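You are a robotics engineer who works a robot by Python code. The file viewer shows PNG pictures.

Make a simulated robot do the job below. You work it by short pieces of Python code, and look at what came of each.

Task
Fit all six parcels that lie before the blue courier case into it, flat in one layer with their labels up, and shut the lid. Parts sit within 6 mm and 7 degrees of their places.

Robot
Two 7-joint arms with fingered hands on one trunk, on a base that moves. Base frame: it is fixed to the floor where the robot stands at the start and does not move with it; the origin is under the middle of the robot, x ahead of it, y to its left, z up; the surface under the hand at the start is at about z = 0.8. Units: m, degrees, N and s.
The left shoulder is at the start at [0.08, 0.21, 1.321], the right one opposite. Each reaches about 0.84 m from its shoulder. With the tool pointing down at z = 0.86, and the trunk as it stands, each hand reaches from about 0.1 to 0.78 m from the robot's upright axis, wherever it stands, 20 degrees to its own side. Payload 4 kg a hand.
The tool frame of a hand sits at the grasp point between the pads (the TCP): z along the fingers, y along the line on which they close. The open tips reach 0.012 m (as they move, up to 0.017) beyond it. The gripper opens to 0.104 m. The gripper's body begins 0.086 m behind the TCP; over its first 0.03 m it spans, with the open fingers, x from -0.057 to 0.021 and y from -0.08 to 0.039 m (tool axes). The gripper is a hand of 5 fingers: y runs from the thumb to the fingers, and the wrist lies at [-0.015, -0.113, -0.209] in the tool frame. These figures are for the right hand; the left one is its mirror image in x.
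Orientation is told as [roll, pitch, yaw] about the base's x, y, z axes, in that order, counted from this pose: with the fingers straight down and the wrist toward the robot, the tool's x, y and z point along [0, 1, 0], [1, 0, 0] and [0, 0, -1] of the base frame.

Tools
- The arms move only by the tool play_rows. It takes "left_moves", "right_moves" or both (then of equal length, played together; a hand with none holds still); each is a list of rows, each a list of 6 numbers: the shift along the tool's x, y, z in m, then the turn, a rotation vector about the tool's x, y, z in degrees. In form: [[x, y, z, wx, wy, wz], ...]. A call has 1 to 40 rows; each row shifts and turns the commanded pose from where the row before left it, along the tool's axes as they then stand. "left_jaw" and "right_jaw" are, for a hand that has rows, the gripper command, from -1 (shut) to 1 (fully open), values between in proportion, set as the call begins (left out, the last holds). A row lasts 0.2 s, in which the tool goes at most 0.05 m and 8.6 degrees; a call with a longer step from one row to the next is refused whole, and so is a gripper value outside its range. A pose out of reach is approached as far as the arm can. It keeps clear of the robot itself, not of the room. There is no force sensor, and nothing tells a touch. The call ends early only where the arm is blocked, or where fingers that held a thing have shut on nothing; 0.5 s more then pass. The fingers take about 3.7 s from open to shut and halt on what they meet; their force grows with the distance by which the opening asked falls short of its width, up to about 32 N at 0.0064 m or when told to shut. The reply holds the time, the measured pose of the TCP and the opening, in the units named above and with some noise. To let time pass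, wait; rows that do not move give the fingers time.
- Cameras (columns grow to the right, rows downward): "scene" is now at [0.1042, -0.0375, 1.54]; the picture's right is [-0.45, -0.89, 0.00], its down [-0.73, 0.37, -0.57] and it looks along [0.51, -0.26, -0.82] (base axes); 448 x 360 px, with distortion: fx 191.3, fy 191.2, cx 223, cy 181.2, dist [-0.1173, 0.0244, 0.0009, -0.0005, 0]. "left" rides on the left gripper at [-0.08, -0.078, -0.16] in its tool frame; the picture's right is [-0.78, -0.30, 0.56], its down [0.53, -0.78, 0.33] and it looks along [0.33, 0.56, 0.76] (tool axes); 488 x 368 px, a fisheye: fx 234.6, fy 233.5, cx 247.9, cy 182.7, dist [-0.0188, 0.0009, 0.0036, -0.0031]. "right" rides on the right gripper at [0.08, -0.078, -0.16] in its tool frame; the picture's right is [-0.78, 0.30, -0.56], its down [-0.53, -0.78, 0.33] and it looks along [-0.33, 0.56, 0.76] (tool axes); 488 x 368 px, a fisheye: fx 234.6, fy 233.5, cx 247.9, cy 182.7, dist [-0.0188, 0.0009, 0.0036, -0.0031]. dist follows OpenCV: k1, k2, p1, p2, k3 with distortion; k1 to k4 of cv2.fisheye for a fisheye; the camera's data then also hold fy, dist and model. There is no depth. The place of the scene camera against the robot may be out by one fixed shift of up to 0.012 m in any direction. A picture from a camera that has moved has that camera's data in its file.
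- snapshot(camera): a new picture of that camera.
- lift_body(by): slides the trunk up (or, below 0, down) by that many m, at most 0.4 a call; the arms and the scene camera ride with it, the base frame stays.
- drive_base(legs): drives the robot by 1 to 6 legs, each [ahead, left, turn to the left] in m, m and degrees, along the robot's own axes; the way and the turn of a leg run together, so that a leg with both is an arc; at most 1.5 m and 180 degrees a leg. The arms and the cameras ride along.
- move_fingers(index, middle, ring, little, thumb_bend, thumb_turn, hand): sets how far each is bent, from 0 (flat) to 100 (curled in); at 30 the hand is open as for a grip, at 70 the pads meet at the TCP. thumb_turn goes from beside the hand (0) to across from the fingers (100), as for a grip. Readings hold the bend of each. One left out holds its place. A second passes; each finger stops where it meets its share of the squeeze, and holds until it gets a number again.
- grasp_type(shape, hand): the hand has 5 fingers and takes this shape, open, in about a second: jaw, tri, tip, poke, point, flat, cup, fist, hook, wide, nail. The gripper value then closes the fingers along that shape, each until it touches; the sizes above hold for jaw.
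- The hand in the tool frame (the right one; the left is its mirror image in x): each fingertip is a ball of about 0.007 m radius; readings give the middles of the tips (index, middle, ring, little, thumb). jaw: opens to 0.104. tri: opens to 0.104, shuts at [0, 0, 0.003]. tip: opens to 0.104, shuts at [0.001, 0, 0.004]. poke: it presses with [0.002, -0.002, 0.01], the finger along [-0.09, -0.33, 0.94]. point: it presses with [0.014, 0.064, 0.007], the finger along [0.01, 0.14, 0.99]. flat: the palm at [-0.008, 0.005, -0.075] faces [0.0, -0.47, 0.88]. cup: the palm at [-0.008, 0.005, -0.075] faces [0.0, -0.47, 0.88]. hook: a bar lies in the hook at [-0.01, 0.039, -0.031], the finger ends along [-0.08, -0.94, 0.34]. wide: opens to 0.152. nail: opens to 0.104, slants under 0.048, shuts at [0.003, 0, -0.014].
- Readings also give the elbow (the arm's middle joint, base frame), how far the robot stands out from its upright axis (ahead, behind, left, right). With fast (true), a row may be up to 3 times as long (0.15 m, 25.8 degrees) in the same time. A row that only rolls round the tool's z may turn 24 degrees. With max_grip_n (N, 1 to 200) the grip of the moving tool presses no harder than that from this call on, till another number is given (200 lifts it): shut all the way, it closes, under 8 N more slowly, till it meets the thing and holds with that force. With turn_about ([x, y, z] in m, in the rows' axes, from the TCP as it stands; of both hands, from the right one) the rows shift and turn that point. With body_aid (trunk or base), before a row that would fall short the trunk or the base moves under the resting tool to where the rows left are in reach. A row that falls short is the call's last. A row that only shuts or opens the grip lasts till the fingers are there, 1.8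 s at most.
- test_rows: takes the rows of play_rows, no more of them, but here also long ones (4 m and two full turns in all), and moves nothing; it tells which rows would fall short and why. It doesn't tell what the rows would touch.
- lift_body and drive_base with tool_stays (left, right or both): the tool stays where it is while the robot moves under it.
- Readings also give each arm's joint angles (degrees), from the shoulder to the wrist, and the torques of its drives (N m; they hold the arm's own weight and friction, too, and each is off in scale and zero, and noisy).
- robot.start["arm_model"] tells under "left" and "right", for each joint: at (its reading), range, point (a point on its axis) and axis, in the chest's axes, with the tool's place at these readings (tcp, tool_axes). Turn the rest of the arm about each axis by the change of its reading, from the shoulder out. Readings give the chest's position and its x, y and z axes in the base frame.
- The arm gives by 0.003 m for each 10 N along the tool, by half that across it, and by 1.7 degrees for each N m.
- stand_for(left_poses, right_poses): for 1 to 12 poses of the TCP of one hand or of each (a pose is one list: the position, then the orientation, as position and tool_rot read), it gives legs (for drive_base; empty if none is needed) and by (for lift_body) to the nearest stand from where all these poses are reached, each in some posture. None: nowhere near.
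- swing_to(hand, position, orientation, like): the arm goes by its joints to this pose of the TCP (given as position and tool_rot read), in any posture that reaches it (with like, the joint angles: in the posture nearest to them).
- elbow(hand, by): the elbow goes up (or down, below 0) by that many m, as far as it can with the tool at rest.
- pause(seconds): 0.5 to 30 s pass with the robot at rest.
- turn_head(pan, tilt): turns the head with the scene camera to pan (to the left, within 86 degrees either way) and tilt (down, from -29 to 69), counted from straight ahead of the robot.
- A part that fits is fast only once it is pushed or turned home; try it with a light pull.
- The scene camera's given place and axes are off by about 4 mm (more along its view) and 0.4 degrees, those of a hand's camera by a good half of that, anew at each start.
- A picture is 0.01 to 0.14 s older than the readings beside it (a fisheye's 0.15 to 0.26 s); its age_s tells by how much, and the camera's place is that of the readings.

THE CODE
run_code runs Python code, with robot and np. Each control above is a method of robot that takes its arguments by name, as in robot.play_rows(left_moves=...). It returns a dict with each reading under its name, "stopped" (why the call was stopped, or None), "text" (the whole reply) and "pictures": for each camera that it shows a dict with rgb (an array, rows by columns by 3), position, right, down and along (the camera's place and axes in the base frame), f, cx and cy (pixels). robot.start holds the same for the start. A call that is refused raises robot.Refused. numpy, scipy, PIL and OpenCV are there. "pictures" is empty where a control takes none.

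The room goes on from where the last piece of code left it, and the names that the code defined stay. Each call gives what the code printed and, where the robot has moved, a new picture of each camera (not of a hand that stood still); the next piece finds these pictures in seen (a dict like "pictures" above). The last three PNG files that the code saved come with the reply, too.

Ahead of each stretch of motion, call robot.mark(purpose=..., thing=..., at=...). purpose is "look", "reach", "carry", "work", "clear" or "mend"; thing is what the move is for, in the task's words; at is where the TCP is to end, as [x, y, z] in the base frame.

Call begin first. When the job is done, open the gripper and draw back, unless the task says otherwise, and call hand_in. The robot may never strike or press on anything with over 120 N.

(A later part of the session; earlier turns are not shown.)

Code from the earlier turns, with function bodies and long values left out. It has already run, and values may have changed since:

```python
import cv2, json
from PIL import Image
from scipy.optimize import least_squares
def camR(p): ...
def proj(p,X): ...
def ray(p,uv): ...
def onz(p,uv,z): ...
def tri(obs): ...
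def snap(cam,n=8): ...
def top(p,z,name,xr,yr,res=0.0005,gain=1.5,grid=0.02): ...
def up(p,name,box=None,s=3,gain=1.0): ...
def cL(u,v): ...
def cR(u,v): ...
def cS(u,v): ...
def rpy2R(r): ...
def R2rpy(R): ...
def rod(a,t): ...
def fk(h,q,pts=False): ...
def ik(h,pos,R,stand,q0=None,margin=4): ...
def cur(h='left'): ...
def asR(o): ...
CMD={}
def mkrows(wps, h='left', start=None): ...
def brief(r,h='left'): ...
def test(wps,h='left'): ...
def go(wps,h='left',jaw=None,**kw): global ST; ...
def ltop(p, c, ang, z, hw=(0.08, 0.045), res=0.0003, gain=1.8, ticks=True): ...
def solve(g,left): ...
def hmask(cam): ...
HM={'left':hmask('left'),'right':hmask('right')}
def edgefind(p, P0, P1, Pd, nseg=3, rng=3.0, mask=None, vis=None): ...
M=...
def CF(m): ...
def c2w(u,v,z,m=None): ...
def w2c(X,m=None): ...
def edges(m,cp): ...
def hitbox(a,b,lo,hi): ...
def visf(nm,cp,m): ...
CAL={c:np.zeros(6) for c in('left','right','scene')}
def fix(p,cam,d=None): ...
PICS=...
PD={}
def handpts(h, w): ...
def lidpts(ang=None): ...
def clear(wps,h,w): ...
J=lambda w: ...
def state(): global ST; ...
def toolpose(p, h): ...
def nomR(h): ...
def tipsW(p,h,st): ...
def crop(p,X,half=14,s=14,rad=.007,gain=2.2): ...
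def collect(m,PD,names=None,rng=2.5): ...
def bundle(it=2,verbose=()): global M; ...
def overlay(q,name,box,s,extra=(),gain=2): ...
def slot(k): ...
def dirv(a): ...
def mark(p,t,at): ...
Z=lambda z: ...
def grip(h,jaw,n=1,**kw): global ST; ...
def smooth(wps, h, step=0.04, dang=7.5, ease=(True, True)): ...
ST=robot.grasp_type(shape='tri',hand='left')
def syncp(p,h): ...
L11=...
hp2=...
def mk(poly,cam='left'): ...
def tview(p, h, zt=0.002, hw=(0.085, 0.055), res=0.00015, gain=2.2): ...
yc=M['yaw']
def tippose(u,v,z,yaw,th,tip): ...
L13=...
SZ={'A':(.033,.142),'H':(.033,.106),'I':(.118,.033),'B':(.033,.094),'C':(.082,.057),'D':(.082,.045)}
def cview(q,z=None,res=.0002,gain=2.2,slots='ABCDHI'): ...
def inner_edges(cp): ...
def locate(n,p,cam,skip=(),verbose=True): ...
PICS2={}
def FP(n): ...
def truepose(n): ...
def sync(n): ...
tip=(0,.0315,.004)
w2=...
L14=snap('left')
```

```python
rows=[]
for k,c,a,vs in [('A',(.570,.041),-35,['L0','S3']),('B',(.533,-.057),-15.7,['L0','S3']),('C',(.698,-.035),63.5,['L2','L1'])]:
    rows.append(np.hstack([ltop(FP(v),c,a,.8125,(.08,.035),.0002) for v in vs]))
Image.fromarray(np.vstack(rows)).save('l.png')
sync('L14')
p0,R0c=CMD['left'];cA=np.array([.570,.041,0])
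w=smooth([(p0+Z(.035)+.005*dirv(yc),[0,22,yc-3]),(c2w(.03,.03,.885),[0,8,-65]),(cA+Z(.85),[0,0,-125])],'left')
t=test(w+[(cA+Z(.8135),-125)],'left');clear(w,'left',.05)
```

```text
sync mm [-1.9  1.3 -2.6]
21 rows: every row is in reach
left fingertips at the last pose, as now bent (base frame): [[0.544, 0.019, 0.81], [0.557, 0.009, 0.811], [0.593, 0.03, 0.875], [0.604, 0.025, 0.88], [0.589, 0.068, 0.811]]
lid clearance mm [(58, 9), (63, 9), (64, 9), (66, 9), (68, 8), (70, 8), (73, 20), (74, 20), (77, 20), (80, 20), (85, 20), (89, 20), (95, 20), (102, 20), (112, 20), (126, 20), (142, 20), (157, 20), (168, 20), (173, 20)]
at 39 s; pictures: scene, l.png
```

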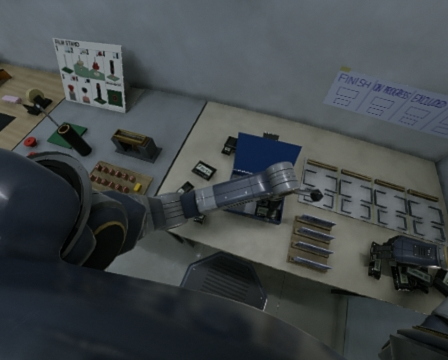

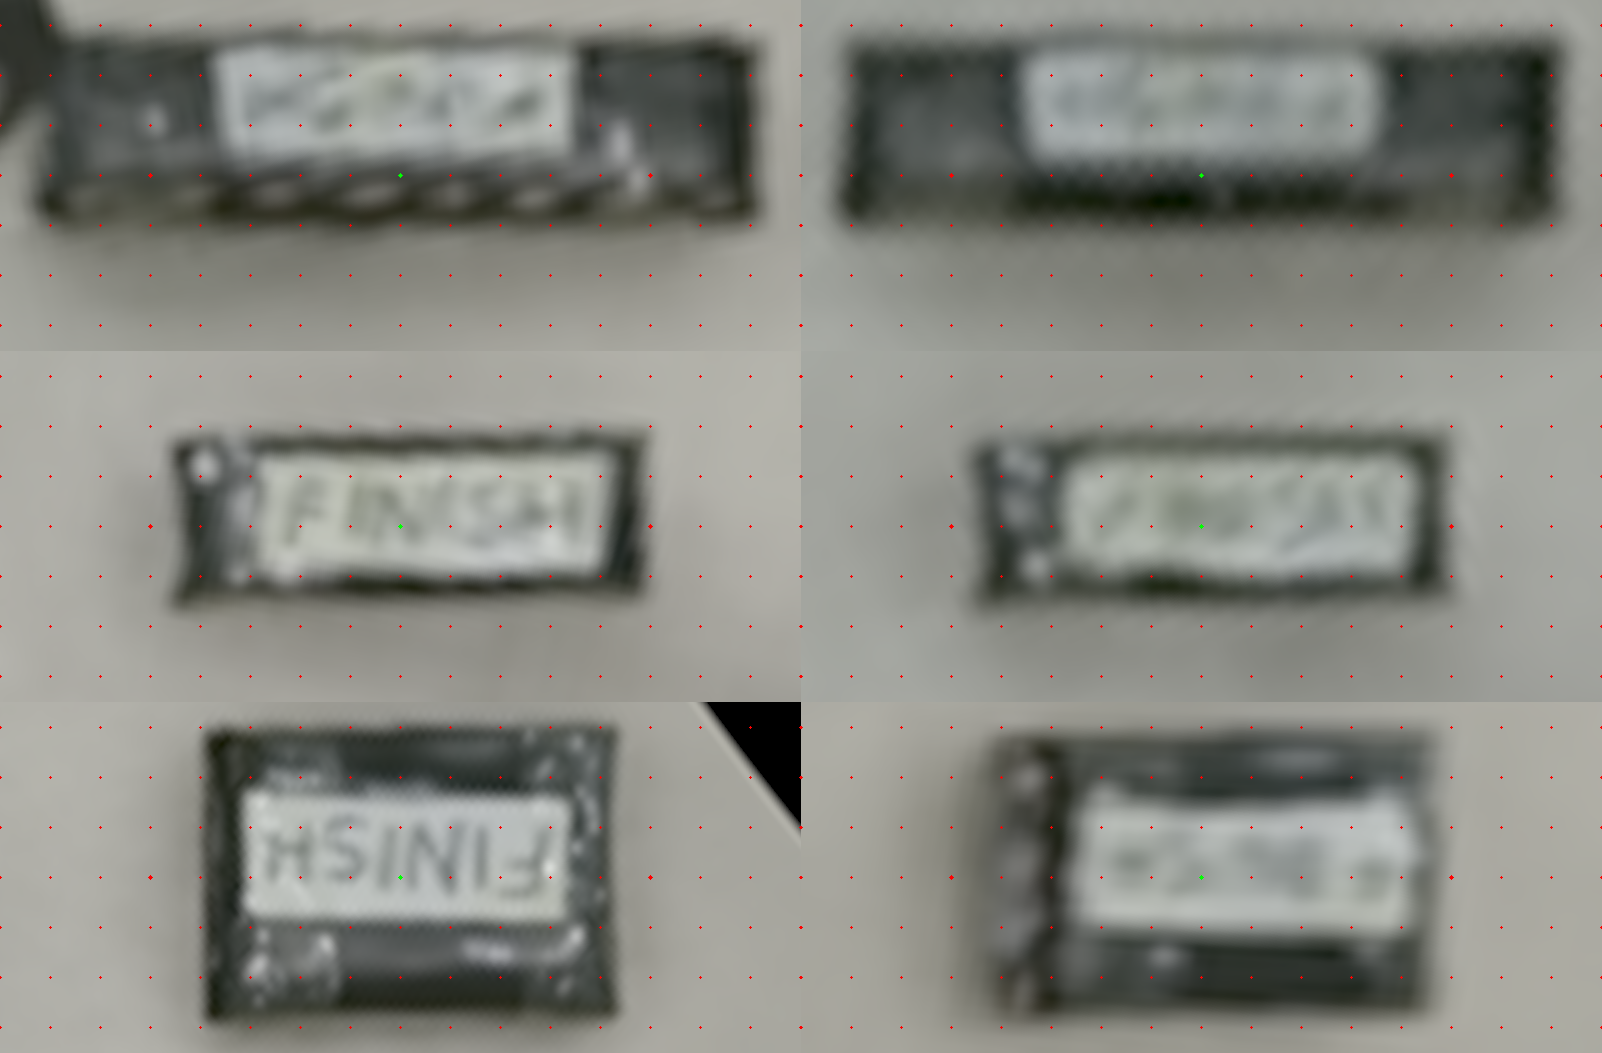

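```python
cA=np.array([.5747,.0477,0]);cB=np.array([.5353,-.0561,0]);cC=np.array([.6983,-.0329,0])
w=smooth([(p0+Z(.035)+.005*dirv(yc),[0,22,yc-3]),(c2w(.03,.03,.885),[0,8,-65]),(cA+Z(.85),[0,0,-125])],'left')
mark('reach','long parcel',cA+Z(.8135))
r=go(w,'left')
L15=snap('left');S15=snap('scene');up(L15,'r.png',None,2.5,1.8)
a,b=toolpose(L15,'left');print(a,R2rpy(b))
Image.fromarray(tview(L15,'left',a[2]-.8115,hw=(.085,.04))).save('l.png')
locate('S15',S15,'scene');Image.fromarray(cview(FP('S15'),res=.0003)).save('s.png')
```

```text
t 44.1 stopped None pos [0.5723, 0.0457, 0.8504] rot [-0.4, 0.0, -125.0] w 0.0503 
 q [92.7, 32.4, -82.2, 95.8, 68.4, -112.7, -105.5] elbow [0.3607, 0.1902, 0.9963] chest [0.2169, -0.1518, 1.2502] 
 tq [0.68, 5.52, 2.06, 5.15, 0.65, -0.16, -0.09] bend [50.0, 51.0, 95.0, 96.0, 50.0, 100.0] 
 tips [[-0.0086, 0.0323, 0.0042], [0.008, 0.0318, 0.004], [0.0245, -0.0069, -0.0565], [0.0356, -0.0092, -0.0624], [0.0001, -0.0334, 0.0034]]
 err mm [-2.4 -2.   0.4]
[0.5724064  0.04633763 0.84994202] [  -0.28647334   -0.10536449 -125.02909747]
S15 [-1.1  0.6  0.3] [-0. -0.  0.] Li:-0.0 Li:-0.0 Li:-0.1 Ri:0.0 Ri:-0.1 Ri:0.0 Fi:-0.1 Fi:-0.6 Bi:-0.1 Bi:-0.1 Bi:0.0 Bi:0.0 Bi:0.0 Bi:-0.1
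at 44 s; pictures: scene, left, r.png, l.png, s.png
```

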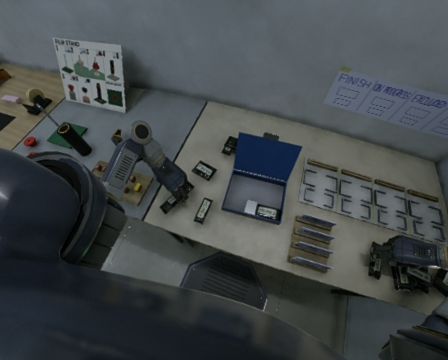

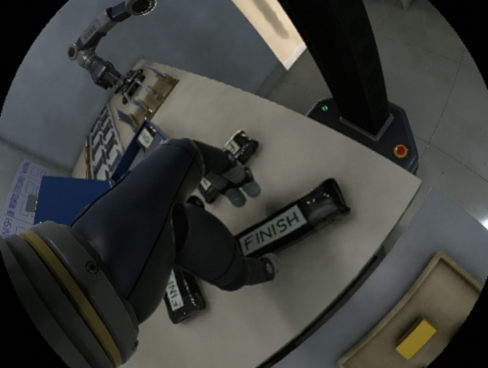

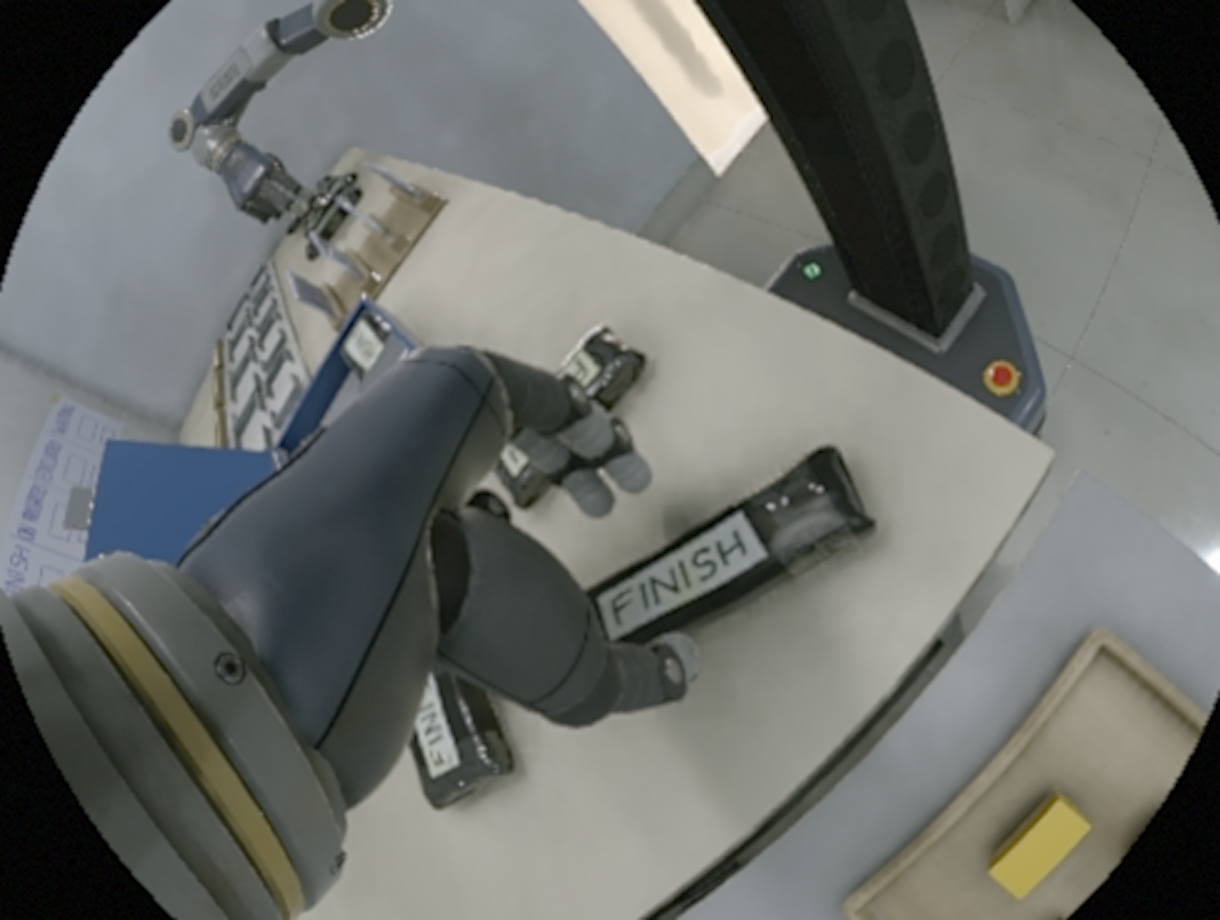

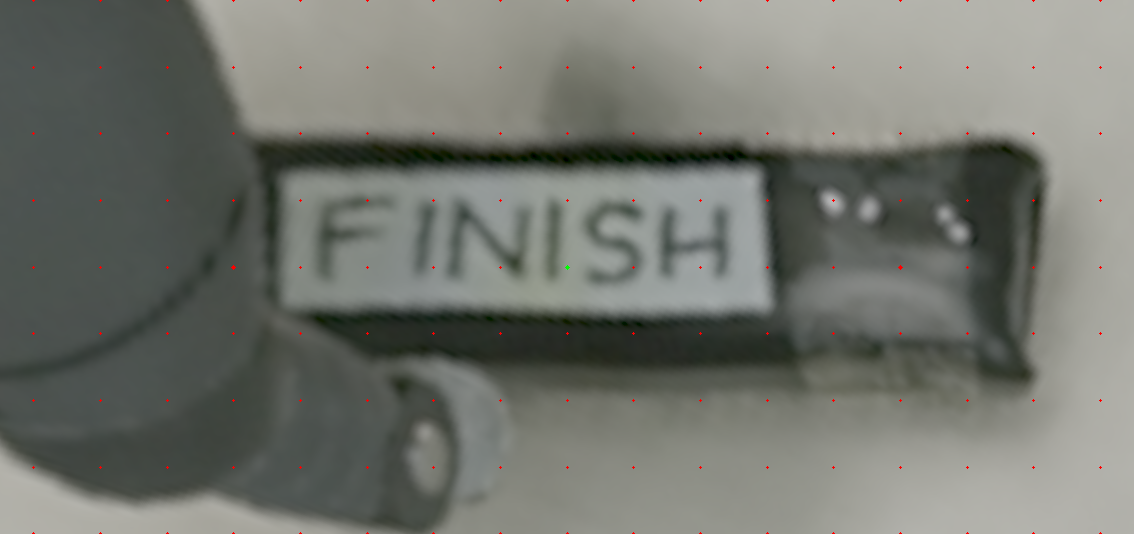

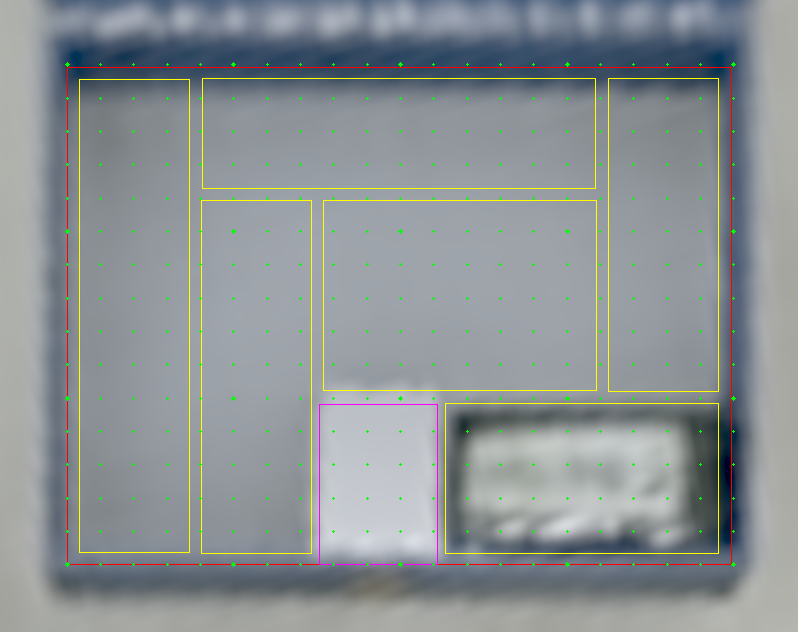

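```python
def pick(h,pic,dx,dy,z,yaw,force=12):
    # dx: along the picture's columns (-tool x), dy along tool y
    syncp(pic,h);p,R=CMD[h];g=p+R@[-dx,dy,0];g[2]=z
    r=go([(g+Z(.023),yaw),(g+Z(.009),yaw),(g+Z(.003),yaw),(g,yaw)],h)
    if not r['stopped']: grip(h,-1,max_grip_n=force)
    return g
gA=pick('left',L15,-.0007,-.0003,.8148,-125)
L16=snap('left');print(toolpose(L16,'left')[0])
uA,vA=slot('A')
w=smooth([(gA+Z(.03),-125),(c2w(-.05,.06,.868),-107),(c2w(.047,vA,.856),yc-90)],'left',step=.036)
t=test(w,'left');clear(w,'left',.03)
if .024<ST['left_grip_width']<.033 and 'every row' in t:
    mark('carry','long parcel',c2w(.047,vA,.82))
    r=go(w,'left')
    L17=snap('left');up(L17,'r.png',None,2.5,1.8)
    Image.fromarray(np.vstack([tview(p,'left',.003,hw=(.085,.04)) for p in (L16,L17)])).save('l.png')
    L17['mask']=mk([(0,232),(50,218),(128,167),(168,135),(235,152),(262,195),(335,160),(355,200),(282,245),(278,272),(235,290),(178,270),(135,368),(0,368)])
    locate('L17',L17,'left');overlay(FP('L17'),'s.png',(110,60,400,345),4)
```

```text
sync mm [-2.3 -1.4  0.2]
t 45.3 stopped None pos [0.5759, 0.0472, 0.8135] rot [-0.4, 0.0, -125.0] w 0.0503 
 q [93.9, 37.7, -92.5, 90.7, 72.6, -101.9, -107.6] elbow [0.3634, 0.2141, 1.0142] chest [0.2169, -0.1517, 1.25] 
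 tq [0.91, 6.52, 2.75, 5.22, 0.8, -0.33, -0.06] bend [50.0, 51.0, 95.0, 96.0, 50.0, 100.0] 
 tips [[-0.0086, 0.0323, 0.0042], [0.008, 0.0318, 0.004], [0.0245, -0.0069, -0.0565], [0.0356, -0.0092, -0.0624], [0.0001, -0.0334, 0.0034]]
 err mm [ 2.7  1.  -1.3]
t 46.8 stopped None pos [0.5747, 0.0471, 0.8142] rot [-0.4, 0.0, -125.0] w 0.0284 
 q [94.1, 37.6, -92.5, 90.6, 72.5, -101.9, -107.8] elbow [0.3634, 0.2141, 1.0142] chest [0.2169, -0.1517, 1.2501] 
 tq [0.43, 6.36, 2.62, 5.03, 0.81, -0.27, -0.1] bend [59.0, 60.0, 98.0, 99.0, 58.0, 100.0] 
 tips [[-0.0092, 0.0208, 0.0046], [0.0082, 0.0206, 0.004], [0.0254, -0.0074, -0.0595], [0.0357, -0.0079, -0.0658], [0.0002, -0.0244, 0.0031]]
[0.57317379 0.04733967 0.81401714]
11 rows: every row is in reach
left fingertips at the last pose, as now bent (base frame): [[0.606, -0.201, 0.852], [0.624, -0.204, 0.852], [0.644, -0.18, 0.916], [0.655, -0.181, 0.922], [0.622, -0.159, 0.853]]
lid clearance mm [(169, 20), (173, 20), (158, 20), (129, 20), (100, 20), (75, 20), (58, 21), (49, 21), (44, 21), (40, 21), (38, 21)]
t 50.1 stopped None pos [0.6189, -0.182, 0.8559] rot [-0.2, -0.1, -99.1] w 0.0273 
 q [55.4, 33.8, -82.4, 96.3, 63.3, -76.4, -53.1] elbow [0.4588, 0.1496, 1.0028] chest [0.2157, -0.1529, 1.2501] 
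 tq [0.61, 6.64, 2.96, 5.86, 0.77, 0.41, -0.12] bend [59.0, 60.0, 100.0, 100.0, 58.0, 100.0] 
 tips [[-0.0095, 0.0191, 0.0042], [0.0087, 0.0206, 0.0037], [0.025, -0.004, -0.066], [0.037, -0.0062, -0.0714], [0.0002, -0.0244, 0.0031]]
 err mm [ 2.4  0.5 -0.1]
L17 [-0.9 -1.  -0.2] [0.01 0.01 0.  ] Li:-0.1 Li:-0.0 Li:0.1 Li:-0.2 Li:0.2 Li:0.6 Li:0.4 Li:-0.0 Li:-0.4 Ri:1.8 Fi:-0.0 Fi:0.2 Fi:-0.2 Fi:-0.1
TCP in case [0.0481 0.0767 0.8556] [ -0.    -0.1  -99.26] cmd [0.047  0.0747 0.856 ] read [0.0461 0.0769 0.8559]
at 50 s; pictures: scene, left, r.png, l.png, s.png
```

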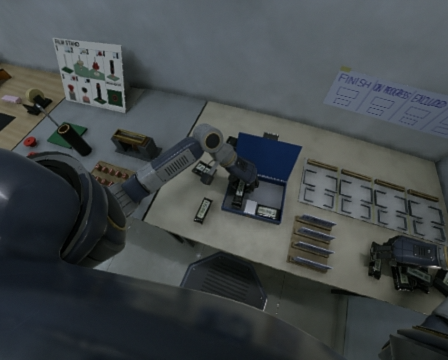

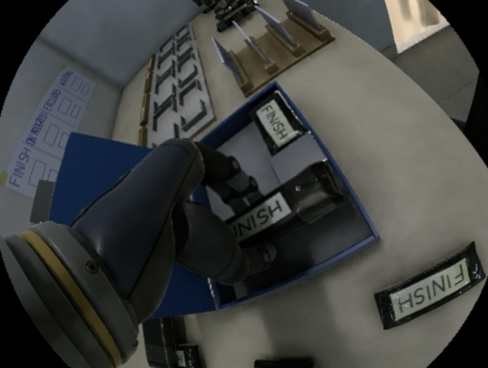

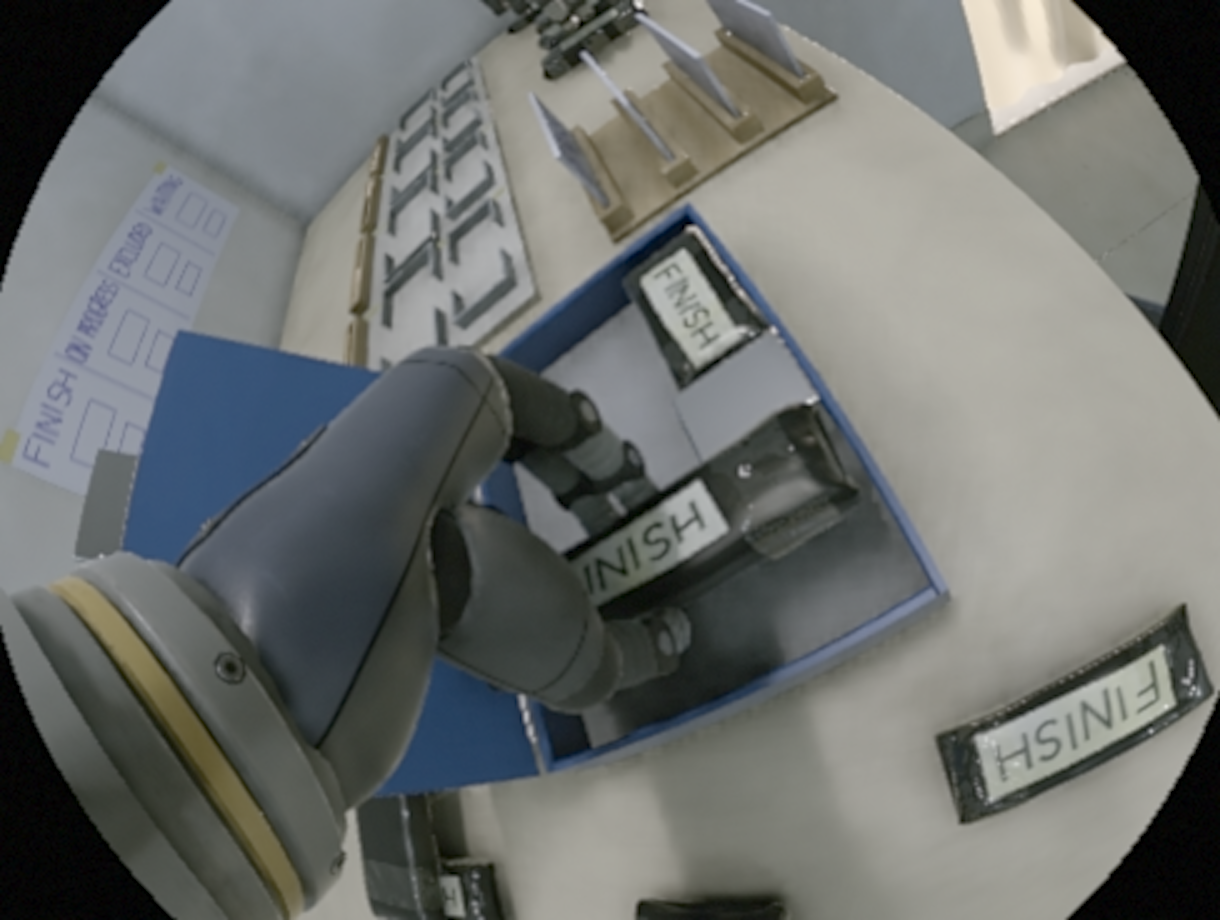

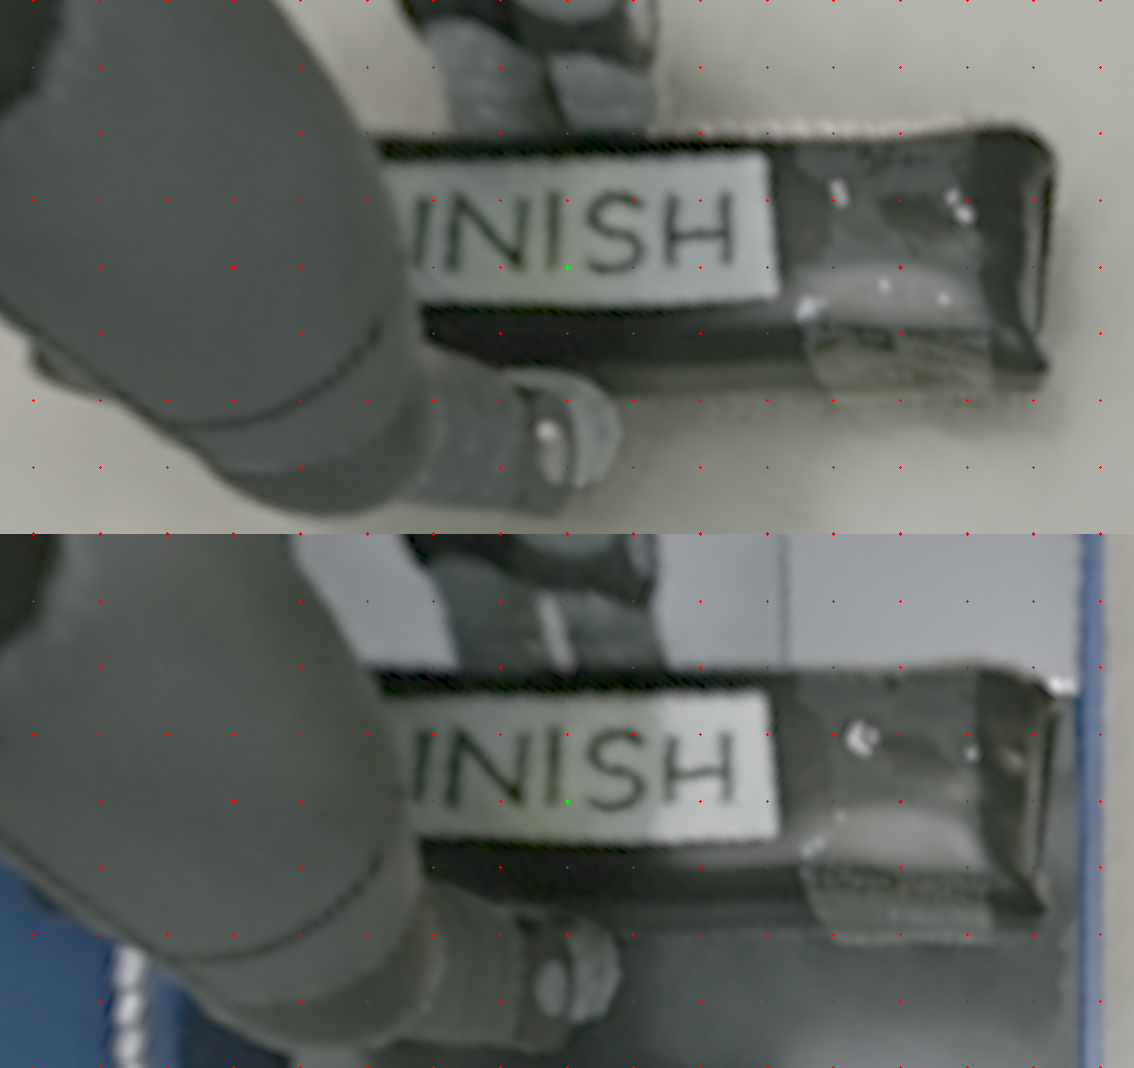

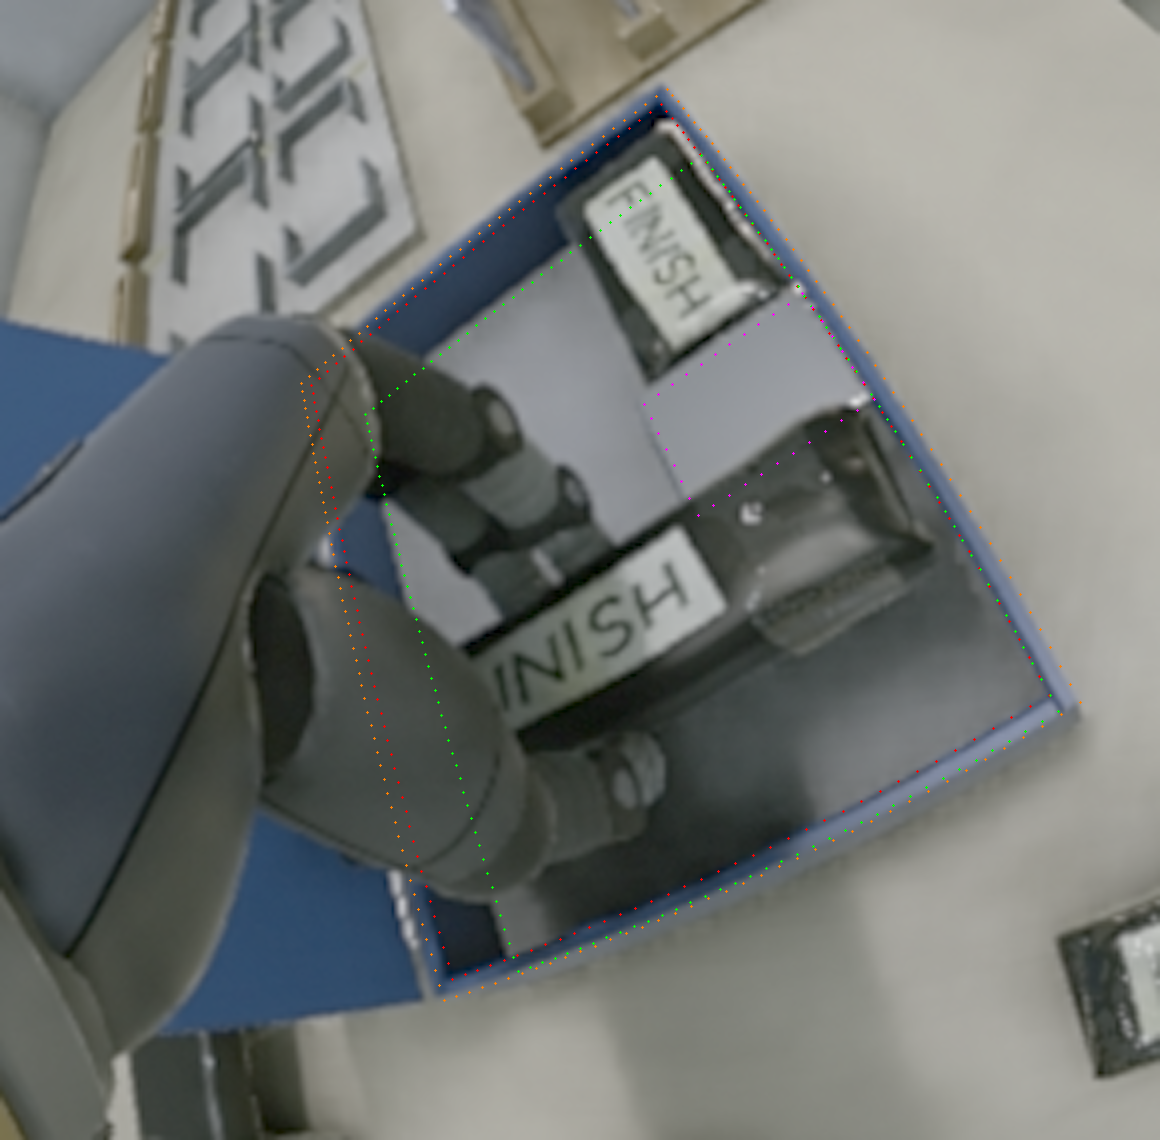

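```python
sync('L17')
def lower(h,p,yaw):
    return [(p+Z(.029),yaw),(p+Z(.019),yaw),(p+Z(.009),yaw),(p+Z(.003),yaw),(p,yaw)]
pA=c2w(.049,.0751,.8200);ya=yc-90
w=lower('left',pA,ya)
tip=(0,.027,.004)
def wpush(pts,yaw,tip): return [tippose(u,v,z,yaw,th,tip) for u,v,z,th in pts]
ptsA=[(u,.0751,z,th) for u,z,th in [(.0755,.817,4),(.074,.818,12),(.072,.8185,20),(.068,.819,27),(.06,.819,30),(.051,.819,30),(.045,.819,30),(.0425,.819,30)]]
t=test(w+wpush(ptsA,ya,tip),'left');clear(w+wpush(ptsA,ya,tip),'left',.04)
if 'every row' in t:
    mark('carry','long parcel',pA)
    r=go(w,'left')
    L18=snap('left')
    if not r['stopped'] and abs(r['left_position'][2]-pA[2])<.003:
        grip('left',J(.040))
    L19=snap('left');L19['mask']=L17['mask']
    Image.fromarray(np.hstack([up(L18,None,(180,130,380,330),4,2),up(L19,None,(180,130,380,330),4,2)])).save('l.png')
    locate('L19',L19,'left');Image.fromarray(cview(FP('L19'))).save('r.png')
```

```text
sync mm [ 1.9 -1.4 -0.4]
13 rows: every row is in reach
left fingertips at the last pose, as now bent (base frame): [[0.61, -0.17, 0.823], [0.626, -0.172, 0.823], [0.641, -0.189, 0.895], [0.653, -0.192, 0.901], [0.625, -0.134, 0.846]]
lid clearance mm [(36, 21), (32, 21), (29, 21), (27, 21), (26, 21), (27, 21), (28, 21), (28, 21), (28, 21), (28, 20), (28, 20), (28, 20), (28, 21)]
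t 51.4 stopped None pos [0.6159, -0.1824, 0.8203] rot [-0.2, 0.0, -99.1] w 0.0273 
 q [57.5, 31.2, -86.0, 92.1, 61.8, -72.3, -57.5] elbow [0.4473, 0.1477, 0.9934] chest [0.2157, -0.1529, 1.2502] 
 tq [0.51, 5.38, 2.5, 5.95, 0.7, 0.46, -0.09] bend [59.0, 60.0, 100.0, 100.0, 58.0, 100.0] 
 tips [[-0.0095, 0.0191, 0.0042], [0.0087, 0.0206, 0.0037], [0.025, -0.004, -0.066], [0.037, -0.0062, -0.0714], [0.0002, -0.0244, 0.0031]]
 err mm [-0.8  2.1  0.3]
t 52.9 stopped None pos [0.6155, -0.1824, 0.8199] rot [-0.2, 0.0, -99.1] w 0.0389 
 q [57.6, 31.1, -86.1, 92.1, 61.7, -72.3, -57.6] elbow [0.4449, 0.1478, 0.9947] chest [0.2157, -0.1529, 1.2502] 
 tq [0.49, 5.69, 2.53, 5.94, 0.68, 0.41, -0.09] bend [54.0, 55.0, 95.0, 98.0, 55.0, 100.0] 
 tips [[-0.0089, 0.0273, 0.0036], [0.0078, 0.0273, 0.004], [0.025, -0.0072, -0.0561], [0.0355, -0.0076, -0.0643], [-0.0003, -0.0267, 0.0037]]
L19 [-0.1 -0.5 -1. ] [-0.01  0.01  0.01] Li:-0.0 Li:-0.2 Li:0.1 Li:0.1 Li:0.3 Ri:0.7 Ri:0.6 Fi:0.1 Fi:-0.1 Fi:-0.0
TCP in case [0.0481 0.0744 0.8183] [ -0.04  -0.07 -99.25] cmd [0.049  0.0751 0.82  ] read [0.0471 0.0736 0.8199]
at 53 s; pictures: scene, left, l.png, r.png
```

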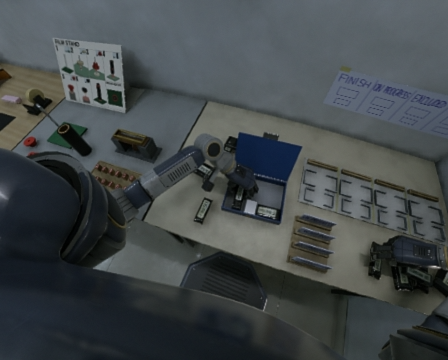

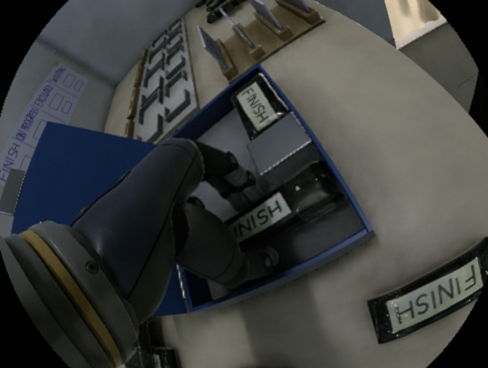

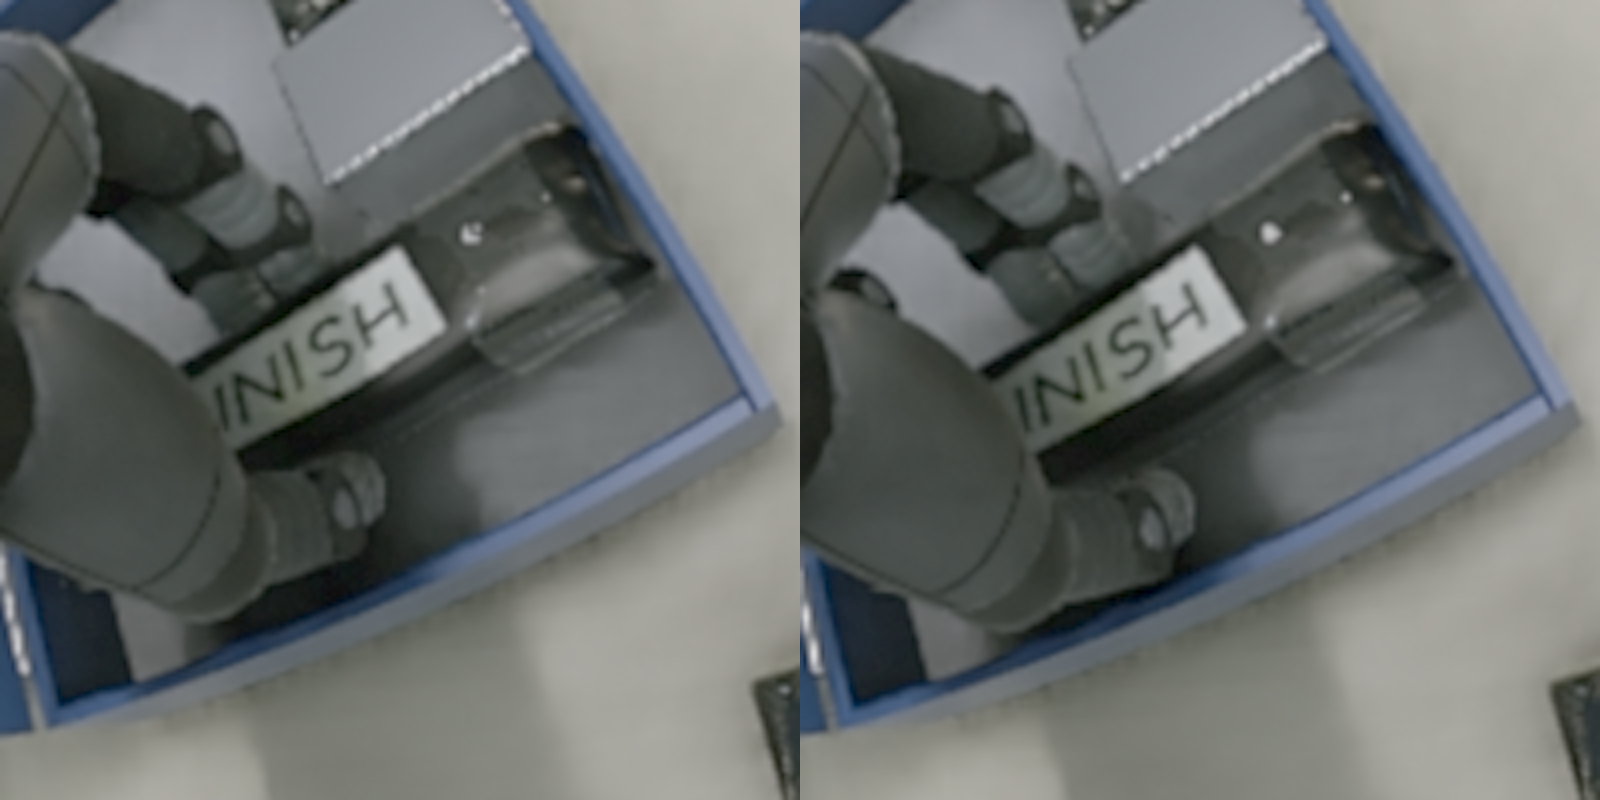

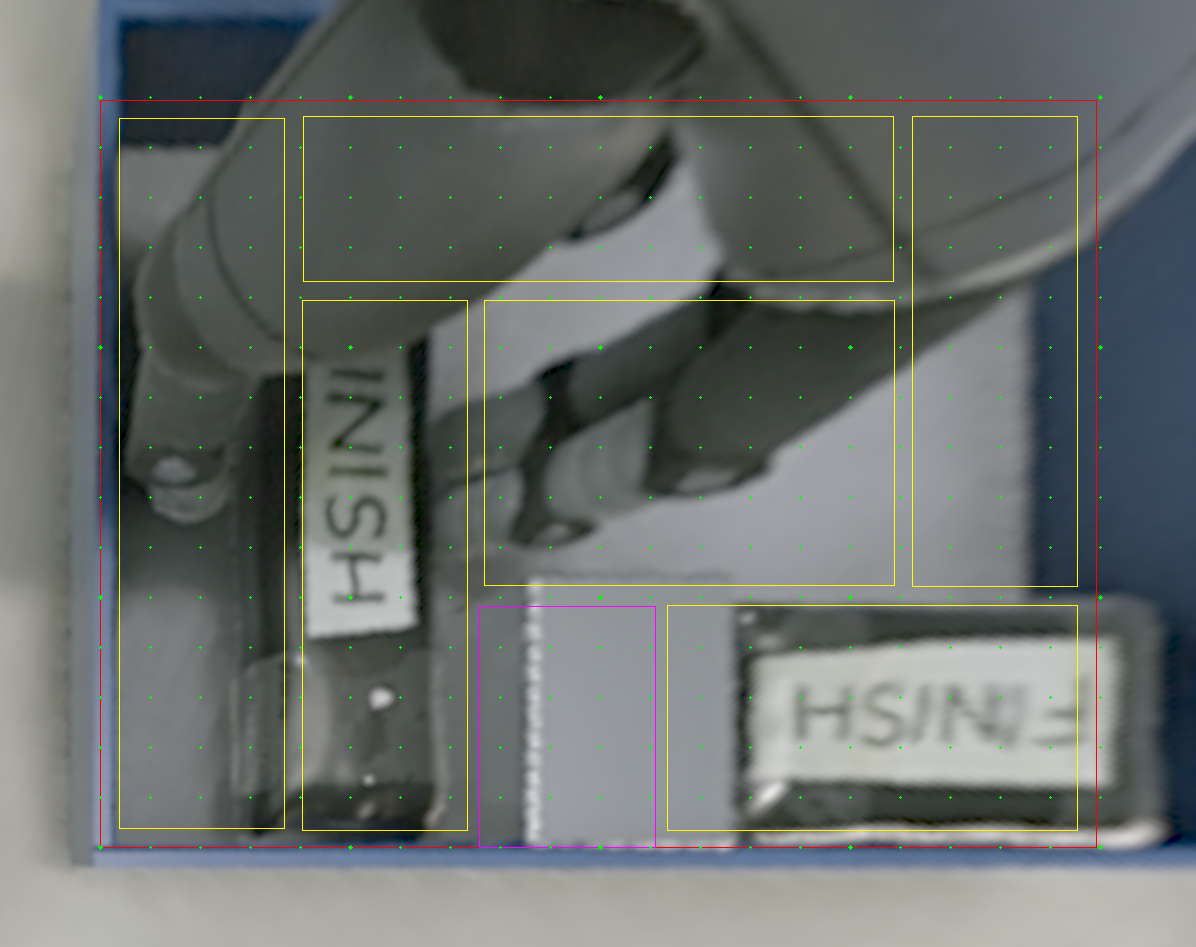

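```python
ptsA=[(u,.0755,z,th) for u,z,th in [(.0755,.8175,4),(.074,.8188,12),(.072,.8195,20),(.068,.82,27),(.06,.82,30),(.051,.82,30),(.0455,.82,30),(.043,.82,30)]]
w2=wpush(ptsA,ya,tip)
mark('work','long parcel',w2[-1][0])
r=go(w2,'left')
L20=snap('left');L20['mask']=mk([(0,232),(50,218),(128,167),(168,135),(235,152),(262,195),(335,160),(360,215),(282,255),(278,280),(235,290),(178,270),(135,368),(0,368)])
locate('L20',L20,'left');Image.fromarray(cview(FP('L20'))).save('r.png');overlay(FP('L20'),'s.png',(110,20,400,345),4)
```

```text
t 54.8 stopped None pos [0.6213, -0.1575, 0.8363] rot [0.1, 29.9, -99.1] w 0.0389 
 q [34.5, 43.9, -84.4, 92.1, 47.4, -89.1, -30.8] elbow [0.5341, 0.1179, 1.0329] chest [0.2159, -0.1532, 1.2502] 
 tq [0.42, 8.78, 3.16, 4.87, 0.15, 0.1, -0.12] bend [54.0, 54.0, 95.0, 96.0, 55.0, 100.0] 
 tips [[-0.0089, 0.0273, 0.0036], [0.0078, 0.0273, 0.004], [0.0247, -0.0073, -0.0545], [0.0354, -0.0076, -0.0626], [-0.0003, -0.0267, 0.0037]]
 err mm [-0.1  0.1 -0.7]
L20 [ 0.2 -0.7  0.2] [ 0.   -0.01 -0.  ] Ri:1.2 Ri:1.6 Ri:-0.1 Ri:-0.1 Ri:-0.0 Ri:-0.1 Ri:-0.0 Fi:-0.2 Fi:0.0 Fi:0.2 Fi:-0.0 Fi:-0.1 Fi:0.2 Bi:0.0
TCP in case [0.0227 0.0742 0.8349] [  0.01  29.89 -99.14] cmd [0.0216 0.0755 0.837 ] read [0.0216 0.0753 0.8363]
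at 55 s; pictures: scene, left, r.png, s.png
```

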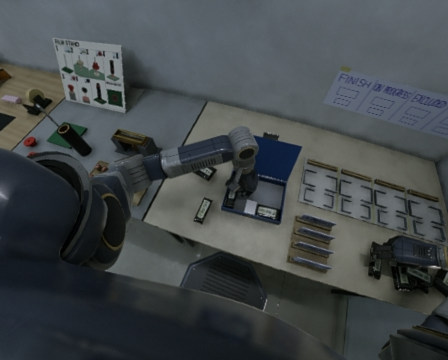

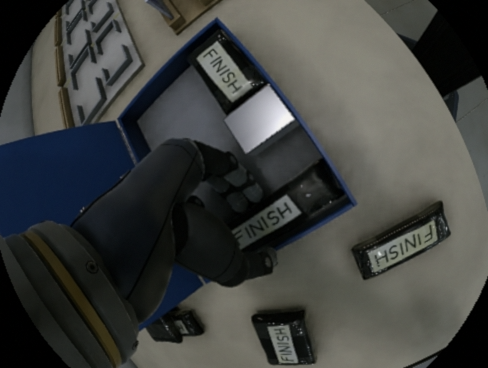

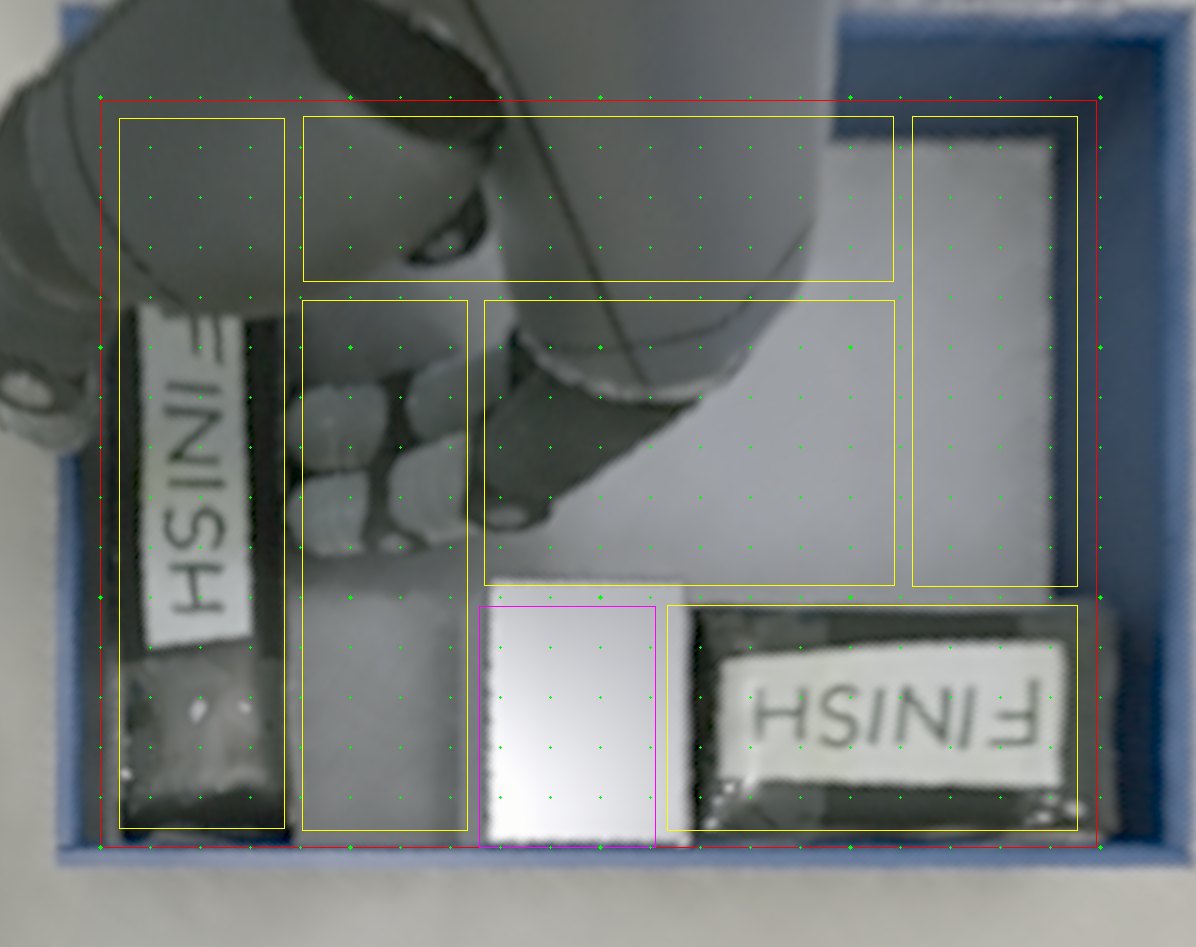

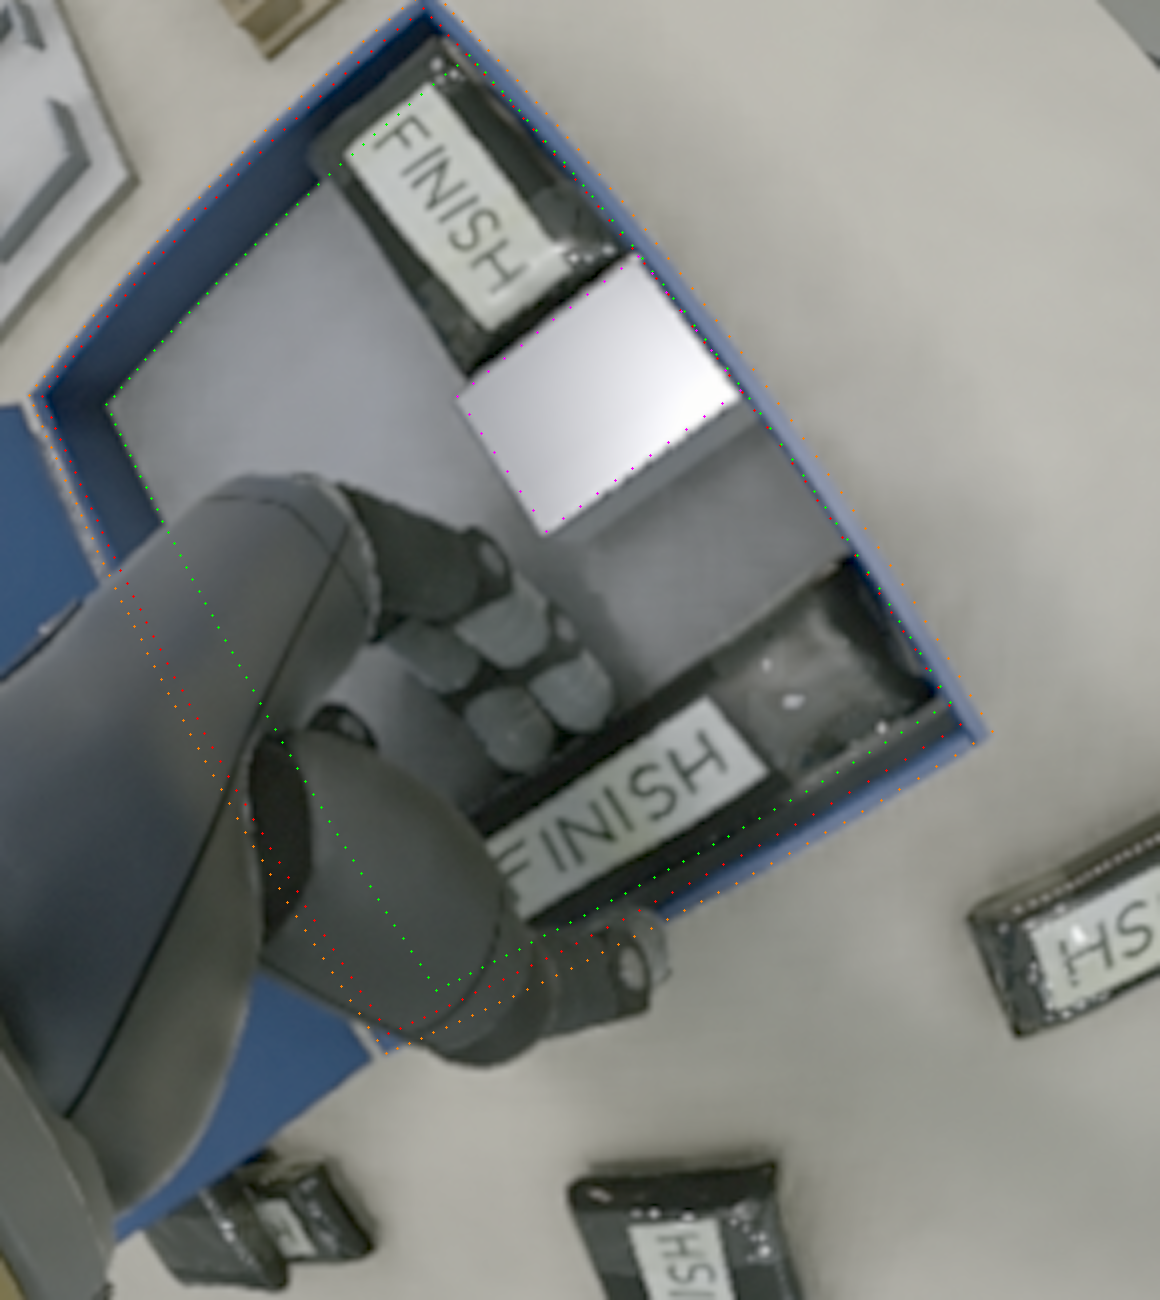

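```python
w2=wpush([(.0408,.0755,.82,30)],ya-1.2,tip)
r=go(w2,'left')
p0=CMD['left'][0];gB=cB-.004*dirv(-15.2)
w=smooth([(p0+Z(.03)+.003*dirv(ya),[0,25,ya-1.5]),(c2w(-.03,.02,.868),[0,10,-103.5]),(gB+Z(.85),[0,0,-105.2])],'left')
t=test(w+[(gB+Z(.8148),-105.2)],'left');clear(w,'left',.05)
if 'every row' in t:
    mark('reach','short narrow parcel',gB+Z(.8148))
    r=go(w,'left',jaw=J(.051))
    L21=snap('left');S21=snap('scene');a,b=toolpose(L21,'left');print(a,R2rpy(b))
    Image.fromarray(tview(L21,'left',a[2]-.8115,hw=(.085,.04))).save('l.png')
    locate('S21',S21,'scene');Image.fromarray(cview(FP('S21'),res=.0003)).save('s.png')
```

```text
t 55.4 stopped None pos [0.6201, -0.1544, 0.8378] rot [0.0, 30.0, -100.5] w 0.0393 
 q [35.1, 45.1, -85.6, 92.3, 48.7, -88.7, -31.6] elbow [0.5371, 0.1199, 1.0364] chest [0.2159, -0.1532, 1.2499] 
 tq [0.99, 9.08, 2.99, 4.83, 0.07, -0.17, -0.15] bend [54.0, 54.0, 95.0, 96.0, 55.0, 100.0] 
 tips [[-0.0093, 0.0279, 0.0044], [0.0078, 0.0273, 0.004], [0.0247, -0.0073, -0.0545], [0.0354, -0.0076, -0.0626], [-0.0003, -0.0267, 0.0037]]
 err mm [-2.1  1.1  0.8]
9 rows: every row is in reach
left fingertips at the last pose, as now bent (base frame): [[0.515, -0.078, 0.811], [0.532, -0.082, 0.811], [0.557, -0.054, 0.87], [0.568, -0.056, 0.877], [0.539, -0.027, 0.813]]
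lid clearance mm [(32, 21), (38, 21), (48, 21), (73, 21), (100, 21), (121, 21), (136, 21), (143, 21)]
t 57.3 stopped None pos [0.532, -0.0538, 0.8508] rot [0.0, 0.2, -105.2] w 0.0498 
 q [102.1, 41.6, -113.6, 113.2, 72.3, -80.1, -71.6] elbow [0.3405, 0.2366, 1.0315] chest [0.2143, -0.1523, 1.25] 
 tq [0.08, 4.58, 2.55, 5.44, 0.89, 0.16, -0.05] bend [50.0, 50.0, 95.0, 96.0, 51.0, 100.0] 
 tips [[-0.009, 0.0326, 0.0038], [0.0088, 0.0336, 0.0038], [0.0247, -0.0073, -0.0545], [0.0354, -0.0076, -0.0626], [0.0002, -0.0335, 0.0031]]
 err mm [0.6 1.3 0.8]
[ 0.5313516  -0.05409115  0.85134427] [  -0.01116847    0.17181972 -105.31945276]
S21 [-1.7  1.6  1.1] [-0.   -0.01 -0.  ] Li:-0.2 Li:-0.3 Li:-0.3 Ri:-0.1 Ri:-0.2 Ri:-0.2 Fi:-0.1 Fi:-0.5 Bi:1.2 Bi:0.0 Bi:-0.1 Bi:-0.1 Bi:-0.1 Bi:-0.1
at 57 s; pictures: scene, left, l.png, s.png
```

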